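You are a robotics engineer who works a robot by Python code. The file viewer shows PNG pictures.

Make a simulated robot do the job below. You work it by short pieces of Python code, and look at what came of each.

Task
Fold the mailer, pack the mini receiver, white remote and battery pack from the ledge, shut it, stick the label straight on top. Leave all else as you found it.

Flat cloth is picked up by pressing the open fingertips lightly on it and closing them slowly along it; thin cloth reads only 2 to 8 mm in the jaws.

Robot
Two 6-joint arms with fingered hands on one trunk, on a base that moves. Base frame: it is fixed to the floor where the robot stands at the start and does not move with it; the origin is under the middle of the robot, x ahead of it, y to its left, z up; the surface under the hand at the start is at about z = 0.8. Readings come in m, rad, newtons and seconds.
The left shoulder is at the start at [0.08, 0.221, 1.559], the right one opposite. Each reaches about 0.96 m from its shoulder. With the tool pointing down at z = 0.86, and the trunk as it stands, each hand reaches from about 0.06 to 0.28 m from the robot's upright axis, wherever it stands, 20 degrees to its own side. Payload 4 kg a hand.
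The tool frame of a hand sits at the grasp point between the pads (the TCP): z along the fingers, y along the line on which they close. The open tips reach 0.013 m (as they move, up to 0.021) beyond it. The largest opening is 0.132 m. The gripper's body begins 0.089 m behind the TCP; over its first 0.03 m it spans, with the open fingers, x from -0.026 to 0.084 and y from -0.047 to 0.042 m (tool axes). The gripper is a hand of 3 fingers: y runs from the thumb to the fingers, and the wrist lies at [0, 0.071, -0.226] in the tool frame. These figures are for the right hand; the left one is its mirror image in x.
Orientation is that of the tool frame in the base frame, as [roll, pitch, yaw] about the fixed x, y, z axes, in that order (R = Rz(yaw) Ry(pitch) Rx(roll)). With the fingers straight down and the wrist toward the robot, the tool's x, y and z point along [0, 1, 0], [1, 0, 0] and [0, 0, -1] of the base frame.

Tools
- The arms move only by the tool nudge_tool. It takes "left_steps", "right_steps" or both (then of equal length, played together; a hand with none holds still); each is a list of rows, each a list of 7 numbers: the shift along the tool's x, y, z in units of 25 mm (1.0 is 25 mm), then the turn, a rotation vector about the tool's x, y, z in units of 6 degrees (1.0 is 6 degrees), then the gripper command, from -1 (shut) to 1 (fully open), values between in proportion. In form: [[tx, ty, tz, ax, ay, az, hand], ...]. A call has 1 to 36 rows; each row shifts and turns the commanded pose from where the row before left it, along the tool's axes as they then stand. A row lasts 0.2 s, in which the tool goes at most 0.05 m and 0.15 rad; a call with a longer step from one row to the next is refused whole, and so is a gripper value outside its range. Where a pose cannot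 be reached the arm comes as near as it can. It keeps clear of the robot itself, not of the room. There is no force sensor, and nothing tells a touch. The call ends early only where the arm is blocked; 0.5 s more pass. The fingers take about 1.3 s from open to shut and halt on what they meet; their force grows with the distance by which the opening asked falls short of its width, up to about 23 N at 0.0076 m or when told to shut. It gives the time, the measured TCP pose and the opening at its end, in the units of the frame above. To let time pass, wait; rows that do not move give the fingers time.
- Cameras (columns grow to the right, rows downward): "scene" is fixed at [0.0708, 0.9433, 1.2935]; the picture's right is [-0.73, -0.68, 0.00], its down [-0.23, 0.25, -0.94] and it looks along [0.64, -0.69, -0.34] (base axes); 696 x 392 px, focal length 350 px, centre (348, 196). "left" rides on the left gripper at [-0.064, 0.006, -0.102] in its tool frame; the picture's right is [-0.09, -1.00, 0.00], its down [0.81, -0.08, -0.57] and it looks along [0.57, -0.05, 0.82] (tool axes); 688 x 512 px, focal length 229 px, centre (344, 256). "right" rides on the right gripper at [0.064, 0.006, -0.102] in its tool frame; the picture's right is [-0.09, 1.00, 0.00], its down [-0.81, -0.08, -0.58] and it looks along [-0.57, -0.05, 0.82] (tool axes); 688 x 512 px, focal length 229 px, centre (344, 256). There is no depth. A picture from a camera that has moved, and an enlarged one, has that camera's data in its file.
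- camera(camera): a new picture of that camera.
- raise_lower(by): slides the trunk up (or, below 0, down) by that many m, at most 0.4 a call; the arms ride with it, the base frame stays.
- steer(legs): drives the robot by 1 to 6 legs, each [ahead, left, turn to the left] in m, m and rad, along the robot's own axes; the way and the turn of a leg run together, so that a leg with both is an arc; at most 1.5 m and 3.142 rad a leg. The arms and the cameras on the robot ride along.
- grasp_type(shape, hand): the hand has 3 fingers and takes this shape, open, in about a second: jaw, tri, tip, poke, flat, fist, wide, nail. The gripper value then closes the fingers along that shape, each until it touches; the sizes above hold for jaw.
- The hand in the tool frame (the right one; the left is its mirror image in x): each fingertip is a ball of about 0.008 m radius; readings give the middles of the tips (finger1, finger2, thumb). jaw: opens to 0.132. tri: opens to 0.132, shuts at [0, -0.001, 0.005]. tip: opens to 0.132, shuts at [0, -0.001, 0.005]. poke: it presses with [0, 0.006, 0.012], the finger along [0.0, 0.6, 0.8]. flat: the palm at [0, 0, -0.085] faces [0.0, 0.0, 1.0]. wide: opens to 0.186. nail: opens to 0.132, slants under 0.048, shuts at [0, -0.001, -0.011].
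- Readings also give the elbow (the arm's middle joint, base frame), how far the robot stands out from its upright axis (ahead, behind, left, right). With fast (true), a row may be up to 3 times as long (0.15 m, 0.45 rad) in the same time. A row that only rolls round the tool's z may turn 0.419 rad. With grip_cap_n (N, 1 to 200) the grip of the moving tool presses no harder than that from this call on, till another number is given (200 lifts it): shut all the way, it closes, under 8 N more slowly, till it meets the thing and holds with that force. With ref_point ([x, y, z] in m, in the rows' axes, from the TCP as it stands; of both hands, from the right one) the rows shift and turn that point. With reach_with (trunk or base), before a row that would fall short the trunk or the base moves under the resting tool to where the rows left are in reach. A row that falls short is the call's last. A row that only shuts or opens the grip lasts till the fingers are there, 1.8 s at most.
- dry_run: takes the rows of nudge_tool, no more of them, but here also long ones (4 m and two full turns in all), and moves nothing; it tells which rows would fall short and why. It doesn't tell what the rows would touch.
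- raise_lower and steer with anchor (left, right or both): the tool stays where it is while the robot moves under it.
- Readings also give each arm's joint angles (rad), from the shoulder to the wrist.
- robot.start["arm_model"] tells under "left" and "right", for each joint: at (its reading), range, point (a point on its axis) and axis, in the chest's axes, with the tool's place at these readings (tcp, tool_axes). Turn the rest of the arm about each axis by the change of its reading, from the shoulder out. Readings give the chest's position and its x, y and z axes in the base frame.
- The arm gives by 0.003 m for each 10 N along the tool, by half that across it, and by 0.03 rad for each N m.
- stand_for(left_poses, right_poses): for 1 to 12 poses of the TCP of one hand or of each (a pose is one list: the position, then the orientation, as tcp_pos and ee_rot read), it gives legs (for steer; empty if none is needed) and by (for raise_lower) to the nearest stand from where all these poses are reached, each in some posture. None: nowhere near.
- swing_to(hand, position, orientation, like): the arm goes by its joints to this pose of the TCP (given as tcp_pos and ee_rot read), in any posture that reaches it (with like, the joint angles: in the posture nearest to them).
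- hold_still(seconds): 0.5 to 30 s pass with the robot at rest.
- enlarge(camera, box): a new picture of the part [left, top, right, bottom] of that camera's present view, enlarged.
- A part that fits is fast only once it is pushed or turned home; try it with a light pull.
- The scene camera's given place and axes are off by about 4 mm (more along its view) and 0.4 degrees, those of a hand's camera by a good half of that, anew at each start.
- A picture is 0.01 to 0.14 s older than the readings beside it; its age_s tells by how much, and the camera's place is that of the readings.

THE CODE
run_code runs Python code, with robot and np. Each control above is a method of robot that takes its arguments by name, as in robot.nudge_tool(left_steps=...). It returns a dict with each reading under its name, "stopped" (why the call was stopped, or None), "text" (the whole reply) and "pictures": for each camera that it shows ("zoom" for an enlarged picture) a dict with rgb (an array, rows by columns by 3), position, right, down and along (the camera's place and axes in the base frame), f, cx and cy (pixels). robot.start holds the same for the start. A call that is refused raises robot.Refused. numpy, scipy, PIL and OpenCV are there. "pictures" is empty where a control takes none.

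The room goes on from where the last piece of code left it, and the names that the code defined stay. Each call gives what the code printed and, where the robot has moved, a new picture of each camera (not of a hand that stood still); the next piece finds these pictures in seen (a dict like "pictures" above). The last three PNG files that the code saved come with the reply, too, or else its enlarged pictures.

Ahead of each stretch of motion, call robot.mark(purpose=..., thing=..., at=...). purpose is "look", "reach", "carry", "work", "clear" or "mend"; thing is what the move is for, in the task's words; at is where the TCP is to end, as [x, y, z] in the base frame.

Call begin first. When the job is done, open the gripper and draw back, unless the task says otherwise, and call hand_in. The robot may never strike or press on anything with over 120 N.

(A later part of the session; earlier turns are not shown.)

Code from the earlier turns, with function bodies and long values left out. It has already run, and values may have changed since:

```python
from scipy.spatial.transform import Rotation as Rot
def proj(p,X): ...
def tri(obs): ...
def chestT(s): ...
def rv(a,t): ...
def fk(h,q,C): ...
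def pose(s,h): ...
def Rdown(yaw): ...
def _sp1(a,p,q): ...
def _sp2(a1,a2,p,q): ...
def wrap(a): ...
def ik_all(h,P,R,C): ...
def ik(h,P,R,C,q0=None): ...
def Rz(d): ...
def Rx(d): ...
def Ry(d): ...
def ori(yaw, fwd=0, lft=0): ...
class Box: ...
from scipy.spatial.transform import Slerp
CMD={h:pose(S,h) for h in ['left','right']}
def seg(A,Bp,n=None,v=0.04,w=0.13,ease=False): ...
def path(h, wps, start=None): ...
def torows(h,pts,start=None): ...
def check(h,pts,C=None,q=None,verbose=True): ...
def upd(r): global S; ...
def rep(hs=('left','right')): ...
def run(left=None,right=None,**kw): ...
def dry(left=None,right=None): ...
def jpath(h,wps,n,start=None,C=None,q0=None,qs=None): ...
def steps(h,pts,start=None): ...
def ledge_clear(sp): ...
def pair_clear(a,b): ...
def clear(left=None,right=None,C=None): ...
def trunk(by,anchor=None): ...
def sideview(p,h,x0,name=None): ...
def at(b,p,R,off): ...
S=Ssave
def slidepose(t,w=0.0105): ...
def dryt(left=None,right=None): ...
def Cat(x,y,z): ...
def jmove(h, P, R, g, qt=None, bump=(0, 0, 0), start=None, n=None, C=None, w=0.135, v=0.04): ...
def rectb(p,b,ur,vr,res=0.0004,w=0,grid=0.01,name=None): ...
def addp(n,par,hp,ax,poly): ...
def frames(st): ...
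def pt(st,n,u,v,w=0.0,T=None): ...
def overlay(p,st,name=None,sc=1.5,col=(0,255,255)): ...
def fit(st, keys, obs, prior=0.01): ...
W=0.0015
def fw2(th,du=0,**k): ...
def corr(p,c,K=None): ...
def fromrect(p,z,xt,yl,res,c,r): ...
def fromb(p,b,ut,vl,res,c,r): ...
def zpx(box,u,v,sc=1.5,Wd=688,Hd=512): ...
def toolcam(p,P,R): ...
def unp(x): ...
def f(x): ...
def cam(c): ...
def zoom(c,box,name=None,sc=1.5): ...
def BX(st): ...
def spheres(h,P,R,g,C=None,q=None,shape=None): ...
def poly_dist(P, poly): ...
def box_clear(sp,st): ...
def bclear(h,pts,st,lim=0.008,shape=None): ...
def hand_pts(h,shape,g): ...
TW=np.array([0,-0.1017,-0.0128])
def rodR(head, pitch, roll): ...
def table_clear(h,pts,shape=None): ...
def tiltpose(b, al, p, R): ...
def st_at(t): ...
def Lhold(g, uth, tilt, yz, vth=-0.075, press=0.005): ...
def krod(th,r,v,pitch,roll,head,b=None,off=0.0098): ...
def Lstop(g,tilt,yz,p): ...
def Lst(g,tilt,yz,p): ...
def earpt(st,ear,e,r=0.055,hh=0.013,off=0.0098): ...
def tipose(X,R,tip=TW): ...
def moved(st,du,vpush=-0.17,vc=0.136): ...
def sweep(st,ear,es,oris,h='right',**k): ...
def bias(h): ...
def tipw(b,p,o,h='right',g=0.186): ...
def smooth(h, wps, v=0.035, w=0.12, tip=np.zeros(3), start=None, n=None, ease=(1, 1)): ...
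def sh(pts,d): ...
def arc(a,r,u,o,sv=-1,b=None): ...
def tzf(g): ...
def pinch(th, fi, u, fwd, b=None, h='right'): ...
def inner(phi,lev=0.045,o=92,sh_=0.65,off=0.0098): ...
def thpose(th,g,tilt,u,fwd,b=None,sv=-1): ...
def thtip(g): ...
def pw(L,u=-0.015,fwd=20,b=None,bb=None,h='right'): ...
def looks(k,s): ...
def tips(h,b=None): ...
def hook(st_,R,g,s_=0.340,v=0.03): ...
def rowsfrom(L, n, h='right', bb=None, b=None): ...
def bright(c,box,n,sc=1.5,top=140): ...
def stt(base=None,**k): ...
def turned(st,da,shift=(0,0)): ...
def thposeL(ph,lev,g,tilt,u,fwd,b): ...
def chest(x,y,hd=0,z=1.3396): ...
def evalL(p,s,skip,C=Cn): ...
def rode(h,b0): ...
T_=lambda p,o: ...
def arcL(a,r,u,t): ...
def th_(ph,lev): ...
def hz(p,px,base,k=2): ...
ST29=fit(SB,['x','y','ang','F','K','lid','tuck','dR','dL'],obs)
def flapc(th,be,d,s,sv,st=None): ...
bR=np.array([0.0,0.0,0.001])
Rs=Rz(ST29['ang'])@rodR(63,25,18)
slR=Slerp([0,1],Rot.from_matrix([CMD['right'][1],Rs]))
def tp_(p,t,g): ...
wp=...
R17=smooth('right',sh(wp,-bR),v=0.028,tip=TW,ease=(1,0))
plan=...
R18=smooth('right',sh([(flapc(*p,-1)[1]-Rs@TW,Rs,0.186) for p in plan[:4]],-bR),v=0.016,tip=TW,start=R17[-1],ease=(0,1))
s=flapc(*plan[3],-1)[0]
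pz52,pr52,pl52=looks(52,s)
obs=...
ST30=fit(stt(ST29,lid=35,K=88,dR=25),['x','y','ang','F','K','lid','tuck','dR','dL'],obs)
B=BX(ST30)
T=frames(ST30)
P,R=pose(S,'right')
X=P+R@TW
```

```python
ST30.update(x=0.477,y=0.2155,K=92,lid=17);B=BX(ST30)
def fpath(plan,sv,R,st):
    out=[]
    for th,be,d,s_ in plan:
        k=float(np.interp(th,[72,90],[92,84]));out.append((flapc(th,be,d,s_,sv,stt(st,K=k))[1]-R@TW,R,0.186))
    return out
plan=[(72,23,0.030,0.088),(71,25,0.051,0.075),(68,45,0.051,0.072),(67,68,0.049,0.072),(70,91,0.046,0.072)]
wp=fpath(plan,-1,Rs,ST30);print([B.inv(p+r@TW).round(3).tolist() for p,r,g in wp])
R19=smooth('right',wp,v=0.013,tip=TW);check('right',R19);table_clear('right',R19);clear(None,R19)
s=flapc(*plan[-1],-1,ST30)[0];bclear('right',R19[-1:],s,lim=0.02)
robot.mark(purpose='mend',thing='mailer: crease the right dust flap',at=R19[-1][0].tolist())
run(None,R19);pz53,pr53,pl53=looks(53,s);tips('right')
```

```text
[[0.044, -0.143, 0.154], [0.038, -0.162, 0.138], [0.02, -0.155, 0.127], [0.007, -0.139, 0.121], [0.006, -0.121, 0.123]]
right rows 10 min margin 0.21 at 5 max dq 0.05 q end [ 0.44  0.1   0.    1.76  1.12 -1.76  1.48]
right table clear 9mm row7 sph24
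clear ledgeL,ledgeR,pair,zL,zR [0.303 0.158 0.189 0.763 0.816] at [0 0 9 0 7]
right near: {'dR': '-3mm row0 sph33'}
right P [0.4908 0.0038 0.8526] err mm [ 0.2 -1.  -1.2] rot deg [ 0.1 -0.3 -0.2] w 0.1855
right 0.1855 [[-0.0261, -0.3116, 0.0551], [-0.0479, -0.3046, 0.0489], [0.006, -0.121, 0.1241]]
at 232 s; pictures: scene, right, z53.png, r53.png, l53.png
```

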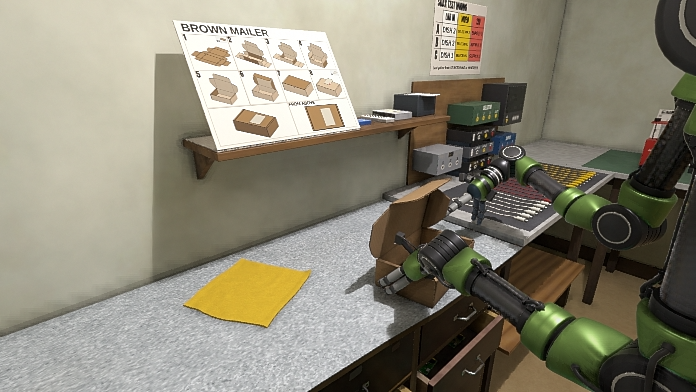

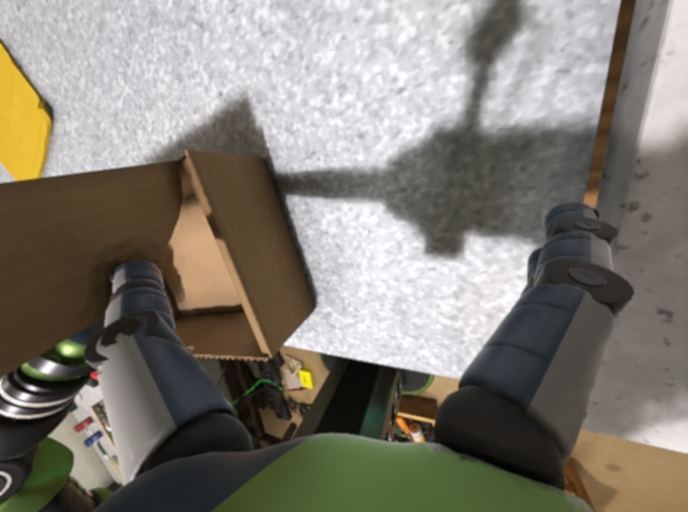

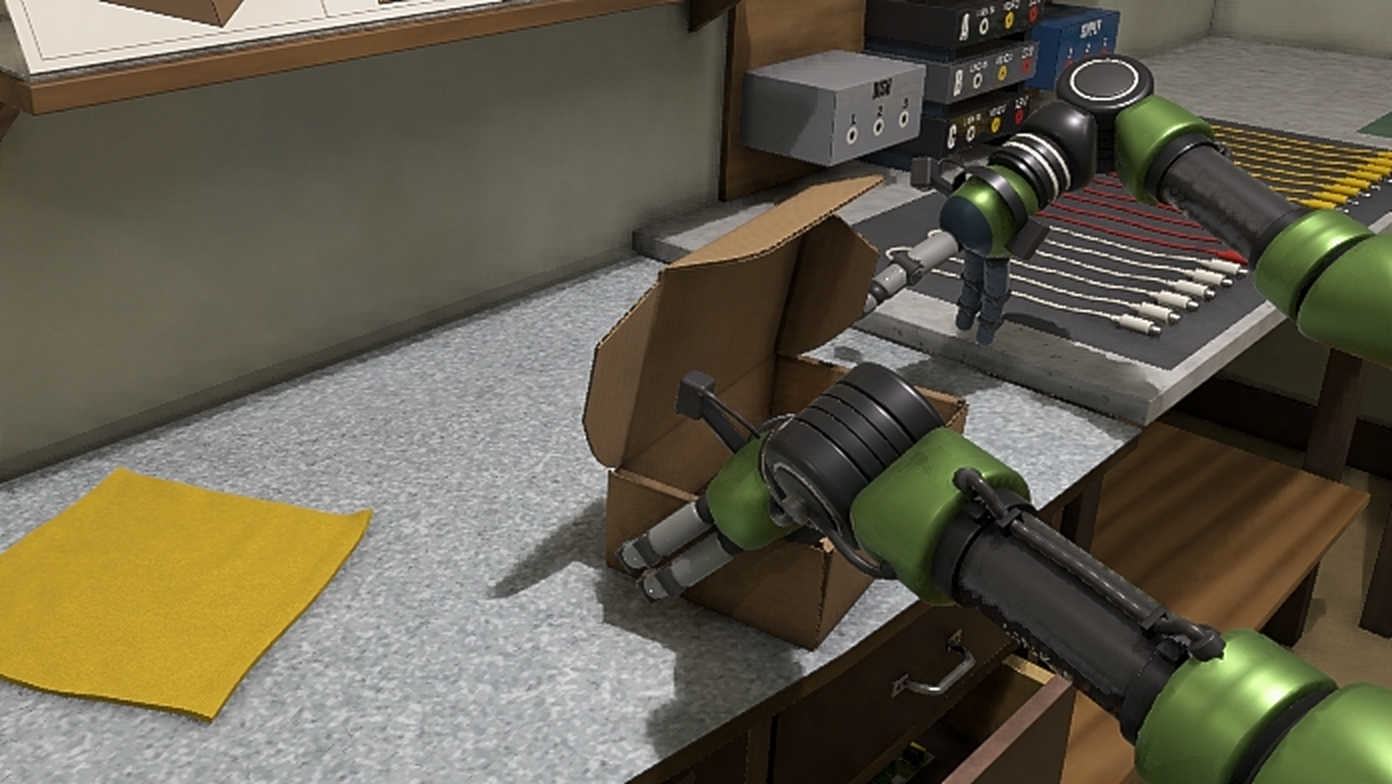

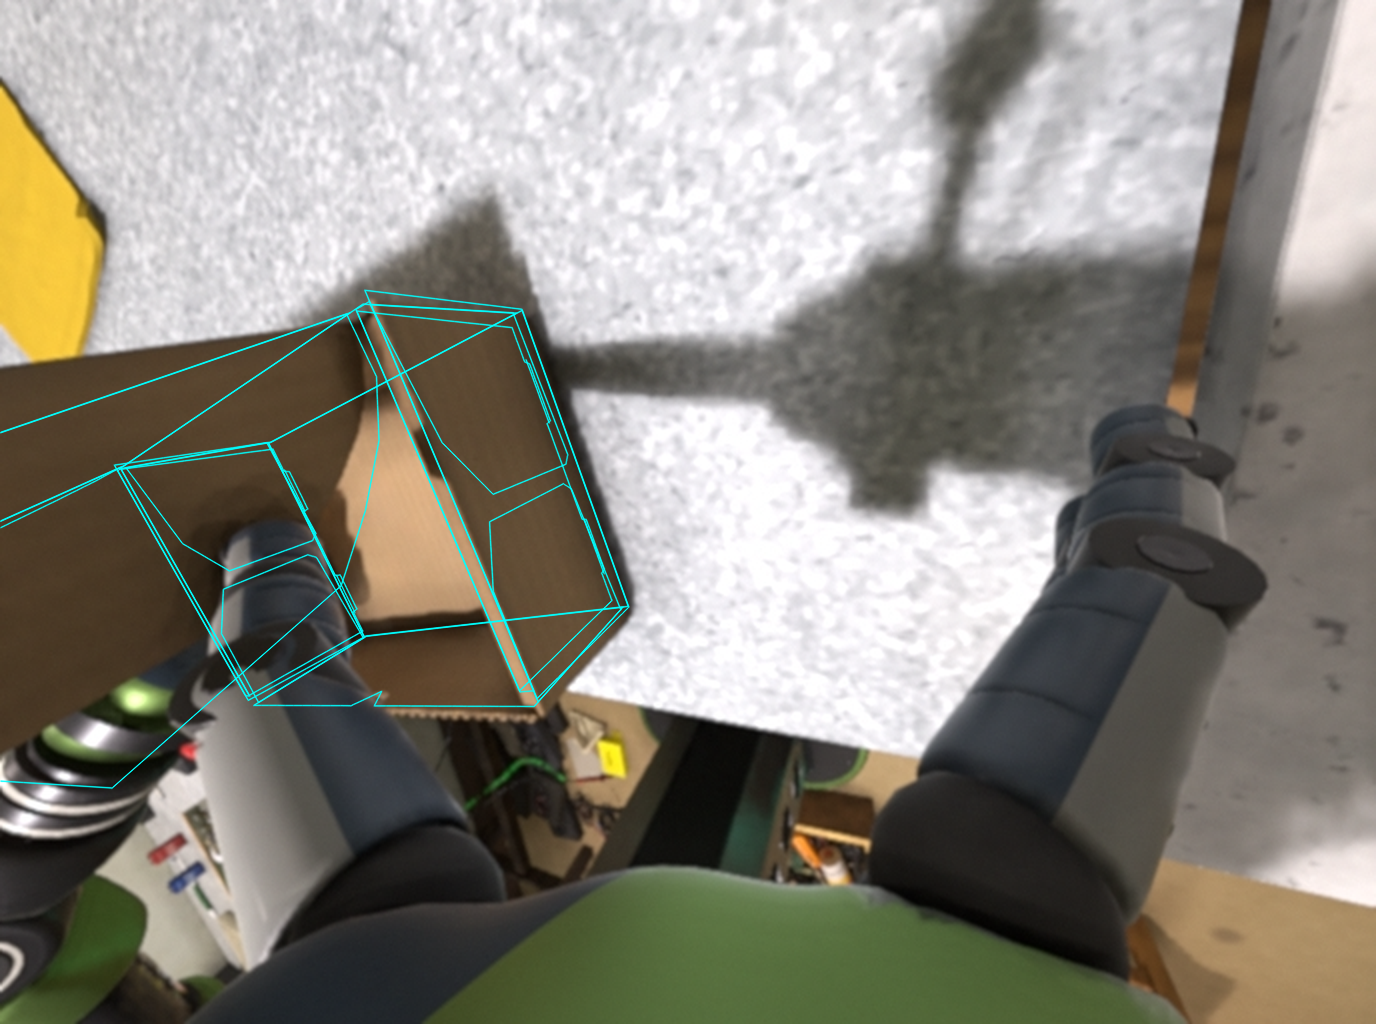

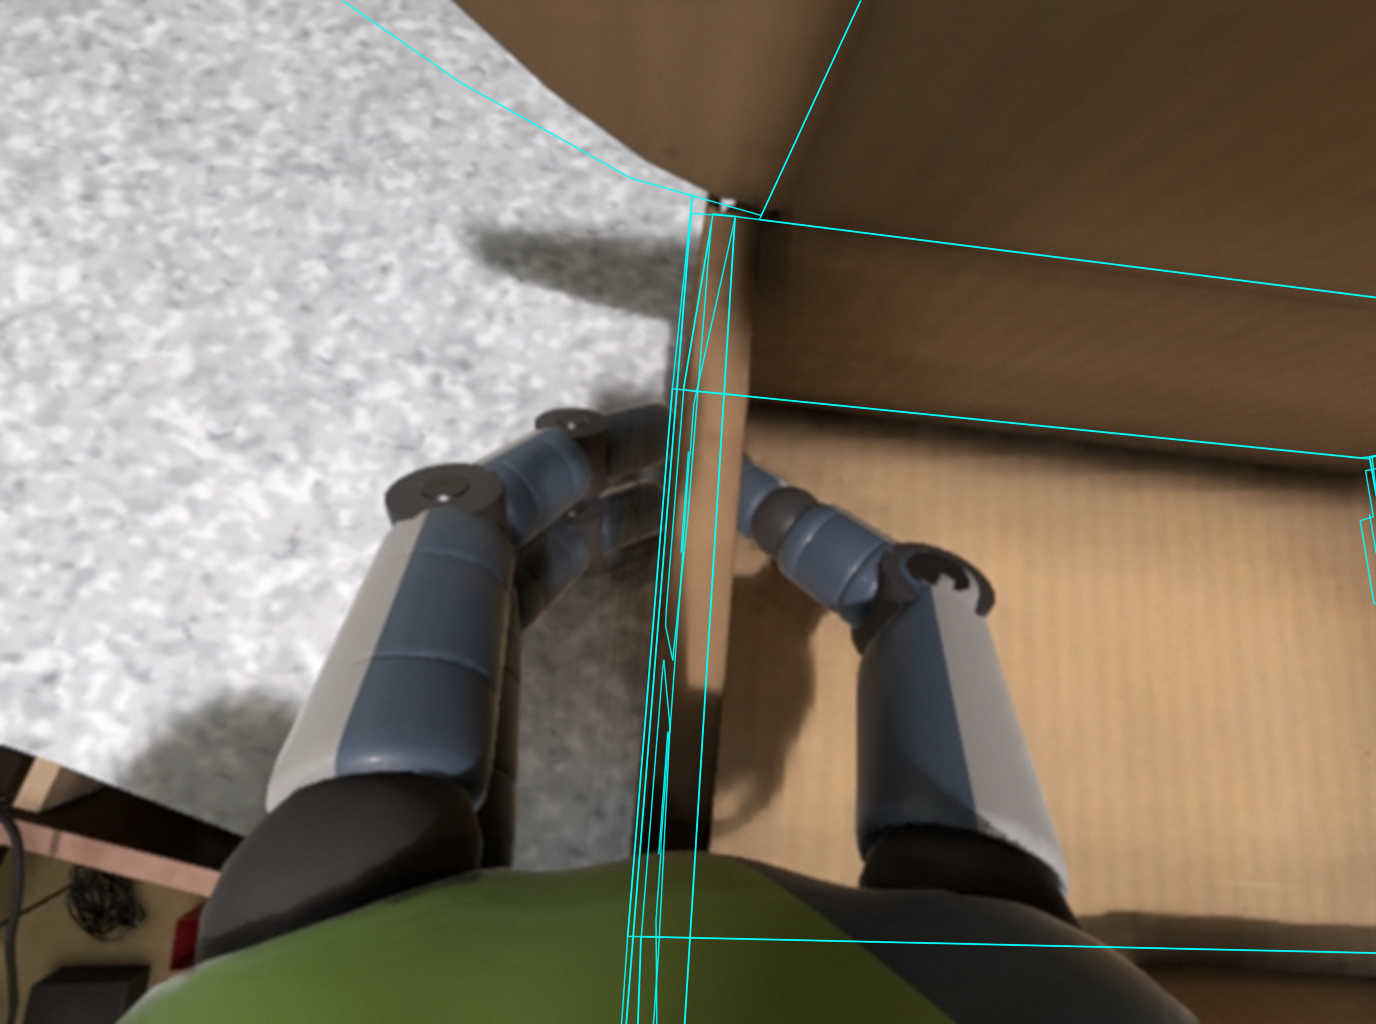

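```python
obs=[(pz53,2,'oL',(0.077,0.123,-W),(608,570)),(pz53,2,'oL',(-0.077,0.123,-W),(817,648)),(pz53,2,'oL',(0.077,0.196,-W),(608,473)),(pz53,2,'lid',(0.298,0.109,0),(665,268)),(pz53,2,'dR',(0.27,-0.1765,0),(878,252)),
(pz53,2,'F',(-0.1495,-0.1195,0),(967,403)),(pz53,2,'dL',(0.27,0.1765,0),(597,346)),(pz53,2,'dL',(0.213,0.1765,0),(584,422)),(pz53,2,'tuck',((0.365,0.09,0),(0.365,-0.09,0)),(830,212)),
(pr53,2,'oR',(0.077,-0.123,-W),(527,312)),(pr53,2,'oR',(-0.077,-0.123,-W),(630,609)),(pr53,2,'dR',((0.213,-0.1765,0),(0.27,-0.1765,0)),(0,738)),(pr53,2,'dR',((0.16,-0.112,-W),(0.29,-0.112,-W)),(0,368)),(pr53,2,'oR',(-0.077,-0.196,-W),(541,712)),
(pl53,2,'K',((0.1495,0.1,W),(0.1495,-0.1,W)),(1100,260)),(pl53,2,'oL',(0.077,0.196,0),(708,197))]
ST31=fit(stt(ST30,lid=10,K=90,dR=90),['x','y','ang','F','K','lid','tuck','dR','dL'],obs);B=BX(ST31)
T=frames(ST31);P,R=pose(S,'right');X=P+R@TW;print((X-T['dR'][:3,3])@T['dR'][:3,:3])
plan=[(84,98,0.050,0.068),(94,110,0.045,0.070),(108,122,0.043,0.072),(122,134,0.043,0.072)]
wp=fpath(plan,-1,Rs,ST31);print([B.inv(p+r@TW).round(3).tolist() for p,r,g in wp])
R20=smooth('right',wp,v=0.013,tip=TW);check('right',R20);table_clear('right',R20);clear(None,R20)
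```

```text
{'x': 0.4753, 'y': 0.2135, 'ang': 6.1, 'F': 84.9, 'K': 91.7, 'lid': 7.8, 'tuck': 59.7, 'dR': 95.2, 'dL': -1.2} res mm [2.6 2.1 0.9 3.6 0.4 0.5 0.7 2.5 0.  1.5 2.9 0.5 1.9 2.7 2.3 0.5]
[ 0.2105 -0.1669 -0.0133]
[[0.023, -0.115, 0.134], [0.043, -0.106, 0.144], [0.067, -0.098, 0.152], [0.09, -0.089, 0.152]]
right rows 9 min margin 0.25 at 0 max dq 0.03 q end [ 0.3   0.27  0.    1.62  1.09 -1.65  1.57]
right table clear 48mm row0 sph16
clear ledgeL,ledgeR,pair,zL,zR [0.303 0.135 0.19  0.763 0.822] at [0 8 0 0 0]
at 232 s; pictures: none, as the robot has not moved
```

```python
robot.mark(purpose='work',thing='mailer: crease the right dust flap past square and tip the lid back',at=R20[-1][0].tolist())
run(None,R20);s=flapc(*plan[-1],-1,stt(ST31,K=84))[0];pz54,pr54,pl54=looks(54,s);tips('right')
```

```text
right P [0.5673 0.0418 0.8834] err mm [-1.1 -1.4  0.7] rot deg [ 0.1 -0.7  0.3] w 0.1856
right 0.1856 [[0.0597, -0.2804, 0.086], [0.0378, -0.2739, 0.0797], [0.0876, -0.0881, 0.1571]]
at 234 s; pictures: scene, right, z54.png, r54.png, l54.png
```

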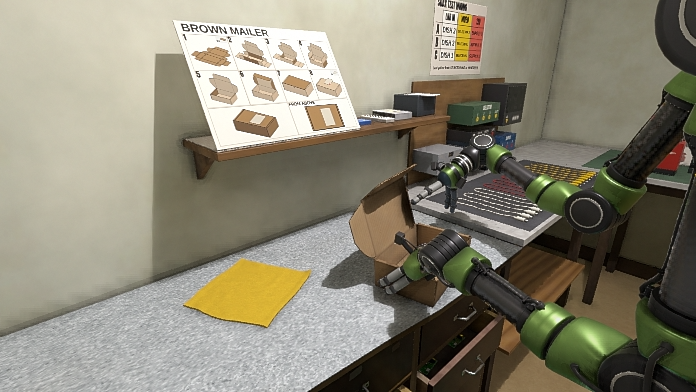

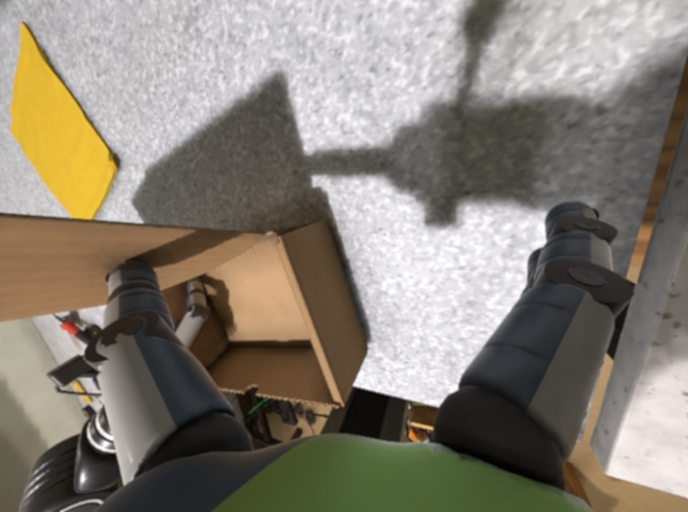

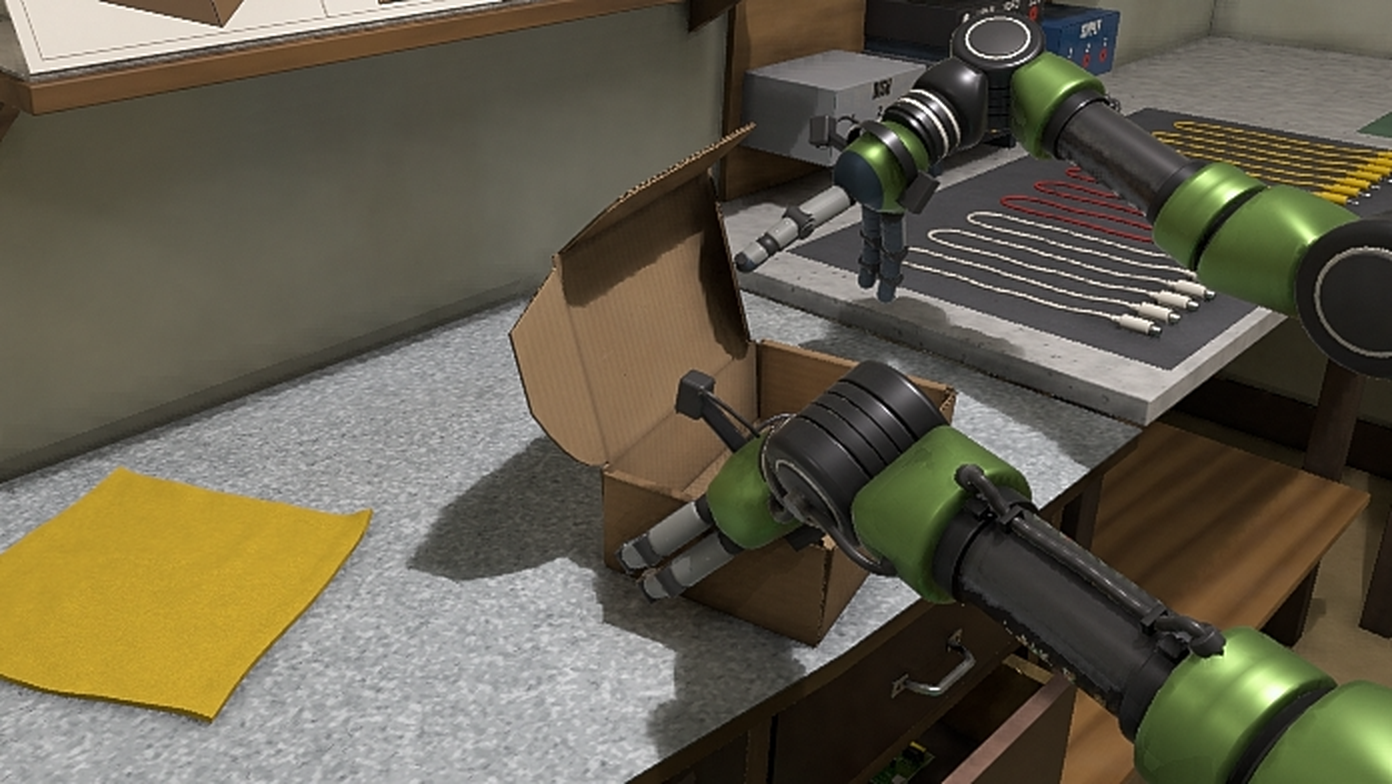

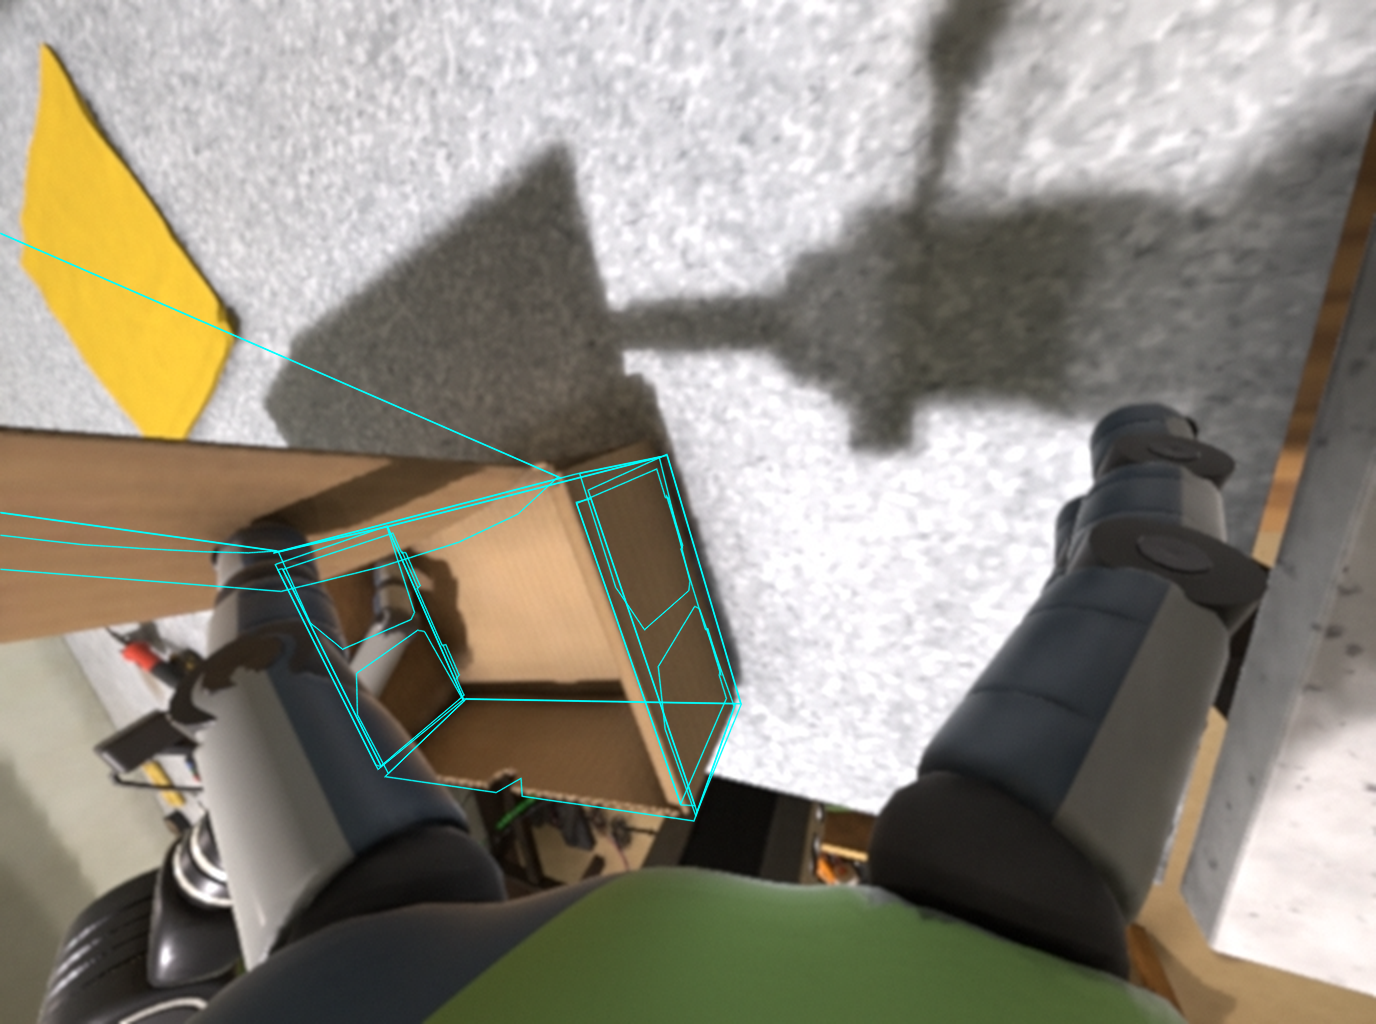

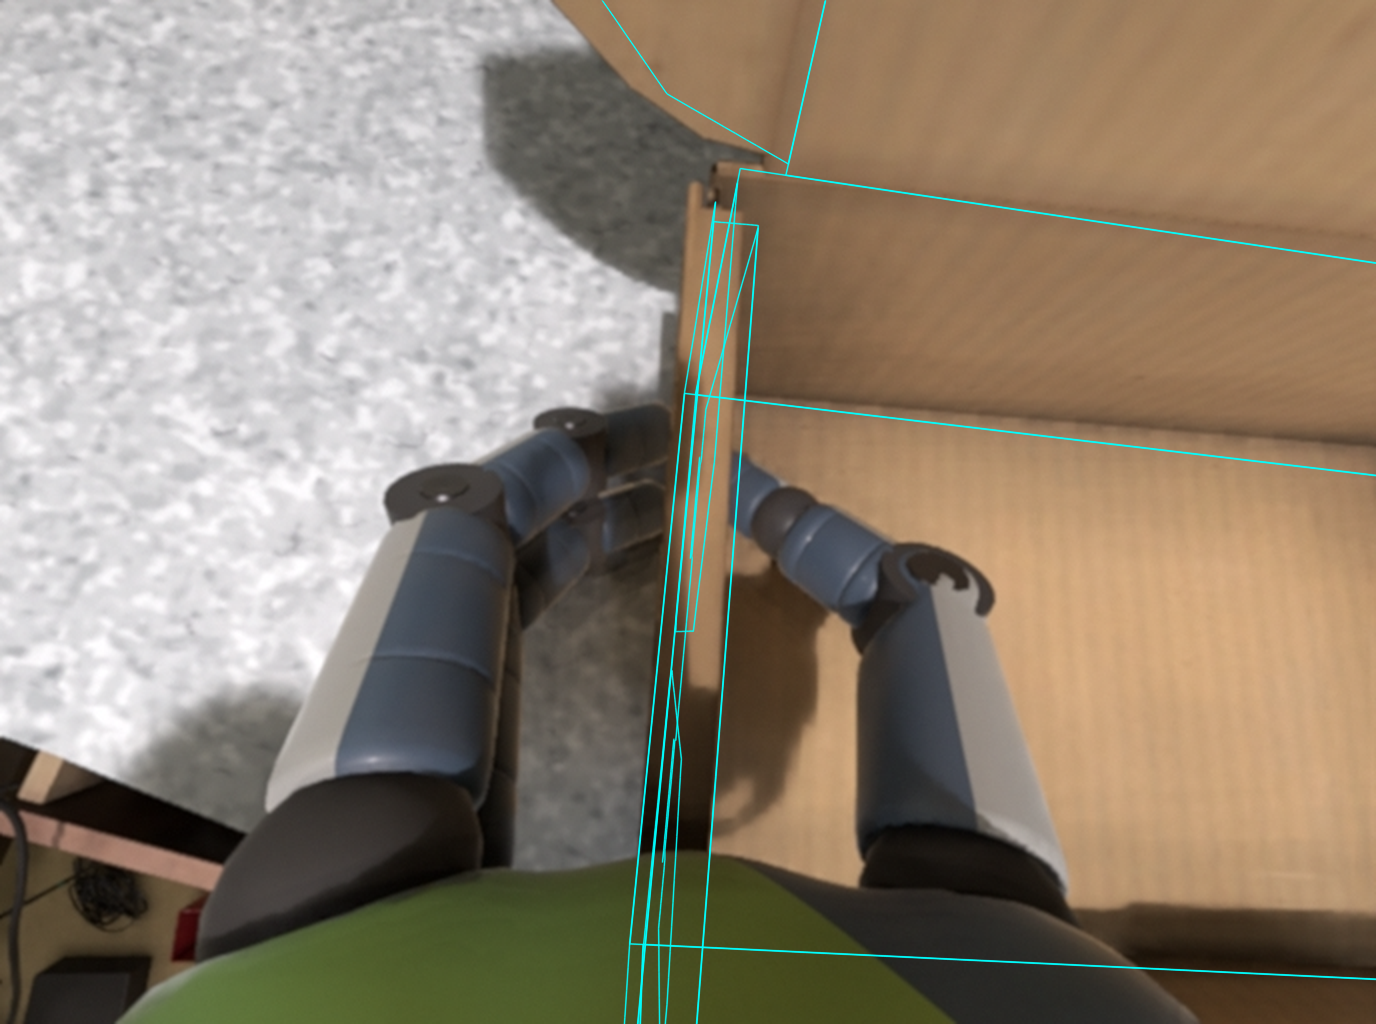

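```python
obs=[(pz54,2,'oL',(0.077,0.123,-W),(606,568)),(pz54,2,'oL',(-0.077,0.123,-W),(818,644)),(pz54,2,'oL',(0.077,0.196,-W),(603,471)),(pz54,2,'lid',(0.298,0.109,0),(556,257)),(pz54,2,'dR',(0.27,-0.1765,0),(717,206)),
(pz54,2,'F',(-0.1495,-0.1195,0),(955,391)),(pz54,2,'dL',(0.27,0.1765,0),(511,335)),(pz54,2,'dL',(0.213,0.1765,0),(531,408)),(pz54,2,'tuck',((0.365,0.09,0),(0.365,-0.09,0)),(690,160)),
(pr54,2,'oR',(0.077,-0.123,-W),(648,444)),(pr54,2,'oR',(-0.077,-0.123,-W),(736,690)),(pr54,2,'dR',((0.213,-0.1765,0),(0.27,-0.1765,0)),(0,642)),(pr54,2,'dR',((0.16,-0.112,-W),(0.29,-0.112,-W)),(0,427)),(pr54,2,'oR',(-0.077,-0.196,-W),(688,812)),
(pl54,2,'K',((0.1495,0.1,W),(0.1495,-0.1,W)),(1300,236)),(pl54,2,'oL',(0.077,0.196,0),(695,183)),(pl54,2,'base',((0.075,0.1,W),(0.075,-0.1,W)),(1300,439))]
ST32=fit(stt(ST31,lid=-8,K=84,dR=145),['x','y','ang','F','K','lid','tuck','dR','dL'],obs);B=BX(ST32)
T=frames(ST32);P,R=pose(S,'right');X=P+R@TW;print((X-T['dR'][:3,3])@T['dR'][:3,:3]);overlay(pz54,ST32,'o1.png',2)
print([B.inv(pt(ST32,'tuck',0.365,v)).round(3) for v in (0.09,-0.09)],B.inv(pt(ST32,'lid',0.298,0)).round(3))
```

```text
{'x': 0.4802, 'y': 0.2157, 'ang': 7.8, 'F': 86.7, 'K': 84.7, 'lid': -12.1, 'tuck': 59.5, 'dR': 146.9, 'dL': 1.8} res mm [ 2.5  4.4  3.2  0.7 13.9  6.4  2.6  4.9  0.   5.7  2.8  1.7  4.1  6.7  0.5  1.2  2.6]
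[ 0.2267 -0.1417 -0.0134]
[array([0.083, 0.09 , 0.263]), array([ 0.083, -0.09 ,  0.263])] [ 0.127 -0.     0.213]
at 234 s; pictures: o1.png
```

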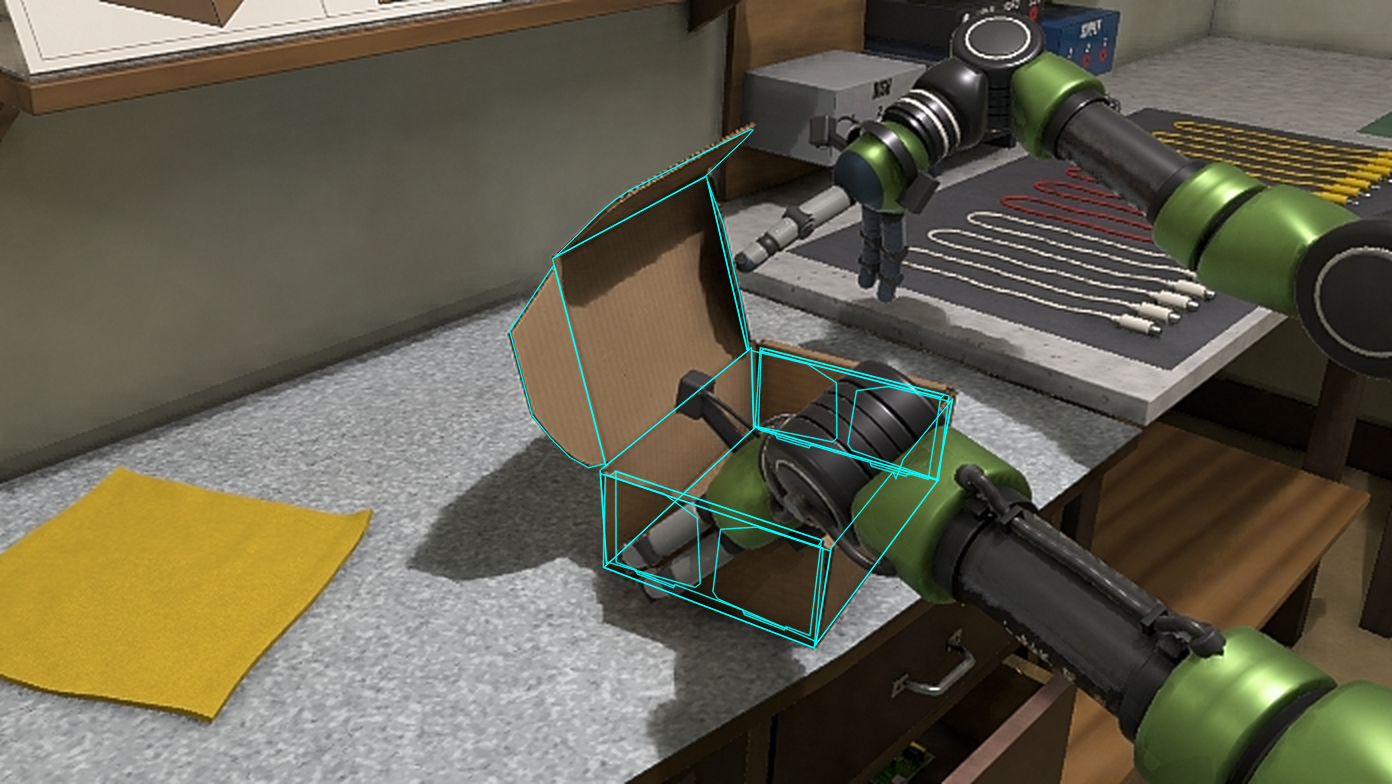

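```python
Rb=Rz(ST32['ang']);ub=Rb@np.array([1,0,0.]);vb=Rb@np.array([0,1,0.])
Rn=Rz(4)@ori(-90,3)
sl=Slerp([0,1],Rot.from_matrix([Rs,Rz(-10)@Rn]));print(np.degrees(Rot.from_matrix(Rs.T@Rz(-10)@Rn).magnitude()))
def tq(p,t,g): R=sl(t).as_matrix();return (B.p(*p)-R@(TW if g>0.185 else thtip(g)),R,g)
wp=[tq((0.072,-0.108,0.152),0,0.186),tq((0.062,-0.135,0.155),0.03,0.186),tq((0.052,-0.170,0.165),0.2,0.186),tq((0.035,-0.205,0.185),0.55,0.15),tq((0.02,-0.225,0.19),0.8,0.115)]
R21=smooth('right',wp,v=0.022,tip=TW,n=12)
PL,RL=CMD['left']
L15=[(PL,RL,0.0)]*4+[(PL+[0,0,0.010],RL,0.0),(PL+[0,0,0.017],RL,0.022),(PL-0.004*ub+[0,0,0.029],RL,0.044)]
L15+=smooth('left',[(PL-0.03*ub+[0,0,0.07],RL,0.05),(PL-0.05*ub+0.02*vb+[0,0,0.11],RL,0.05),(PL-0.075*ub+0.14*vb+[0,0,0.125],Rz(-15)@RL,0.05)],start=L15[-1],v=0.035,ease=(0,1))
check('right',R21);check('left',L15);sr=stt(ST32,lid=0,dR=75);bclear('right',R21[5:],sr,lim=0.02);bclear('left',L15[6:],sr,lim=0.015);clear(L15,R21)
n=max(len(L15),len(R21));print(dryt(L15+L15[-1:]*(n-len(L15)),R21+R21[-1:]*(n-len(R21))))
```

```text
24.723498577694087
right rows 12 min margin -0.11 at 11 max dq 0.07 q end [ 0.42  0.45  0.    1.73  0.93 -2.12  1.78]
left rows 14 min margin 0.25 at 12 max dq 0.21 q end [ 0.29 -0.35  0.    2.3   0.94 -1.56  1.04]
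right near: {}
left near: {}
clear ledgeL,ledgeR,pair,zL,zR [0.291 0.112 0.204 0.763 0.847] at [ 6 10  0  0  0]
right hand would fall short: row 9, 10, 11 (row 9: joint 5 at its end (1 is at the shoulder); short by 0.007 m and 0.017 rad; the last pose is in reach with the trunk moved by 0.1 m; with reach_with the robot looks for a place from which the rows are in reach)
at 234 s; pictures: scene
```

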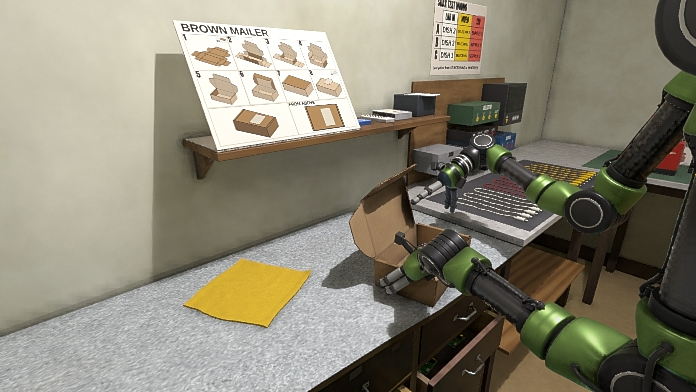

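```python
sl=Slerp([0,1],Rot.from_matrix([Rs,Rz(-8)@ori(-90,30)]))
wp=[tq((0.072,-0.108,0.152),0,0.186),tq((0.062,-0.135,0.155),0.03,0.186),tq((0.052,-0.170,0.165),0.2,0.186),tq((0.040,-0.205,0.180),0.6,0.15),tq((0.03,-0.228,0.185),1,0.115)]
R21=smooth('right',wp,v=0.022,tip=TW,n=13);R21+=R21[-1:]
check('right',R21);bclear('right',R21[5:],sr,lim=0.02);clear(L15,R21);print([round(p[2],3) for p in R21])
d=dryt(L15,R21);print(d)
if 'short' not in d:
    robot.mark(purpose='clear',thing='mailer: let go of the flap and the left wall',at=R21[-1][0].tolist())
    run(L15,R21);pz55,pr55,pl55=looks(55,sr)
```

```text
right rows 14 min margin 0.16 at 9 max dq 0.07 q end [ 0.43  0.22  0.    2.01  0.85 -1.84  1.49]
right near: {}
clear ledgeL,ledgeR,pair,zL,zR [0.291 0.137 0.204 0.763 0.847] at [6 7 0 0 0]
[0.186, 0.186, 0.186, 0.186, 0.186, 0.186, 0.183, 0.17, 0.158, 0.146, 0.133, 0.121, 0.115, 0.115]
every row is in reach
left P [0.4111 0.4664 0.9067] err mm [ 0.5 -0.5 -1.8] rot deg [-0.   0.1 -0. ] w 0.0499
right P [ 0.529  -0.0706  0.9663] err mm [-0.4  0.6  0.4] rot deg [ 0.2 -0.4 -0.1] w 0.1141
at 239 s; pictures: scene, right, left, z55.png, r55.png, l55.png
```

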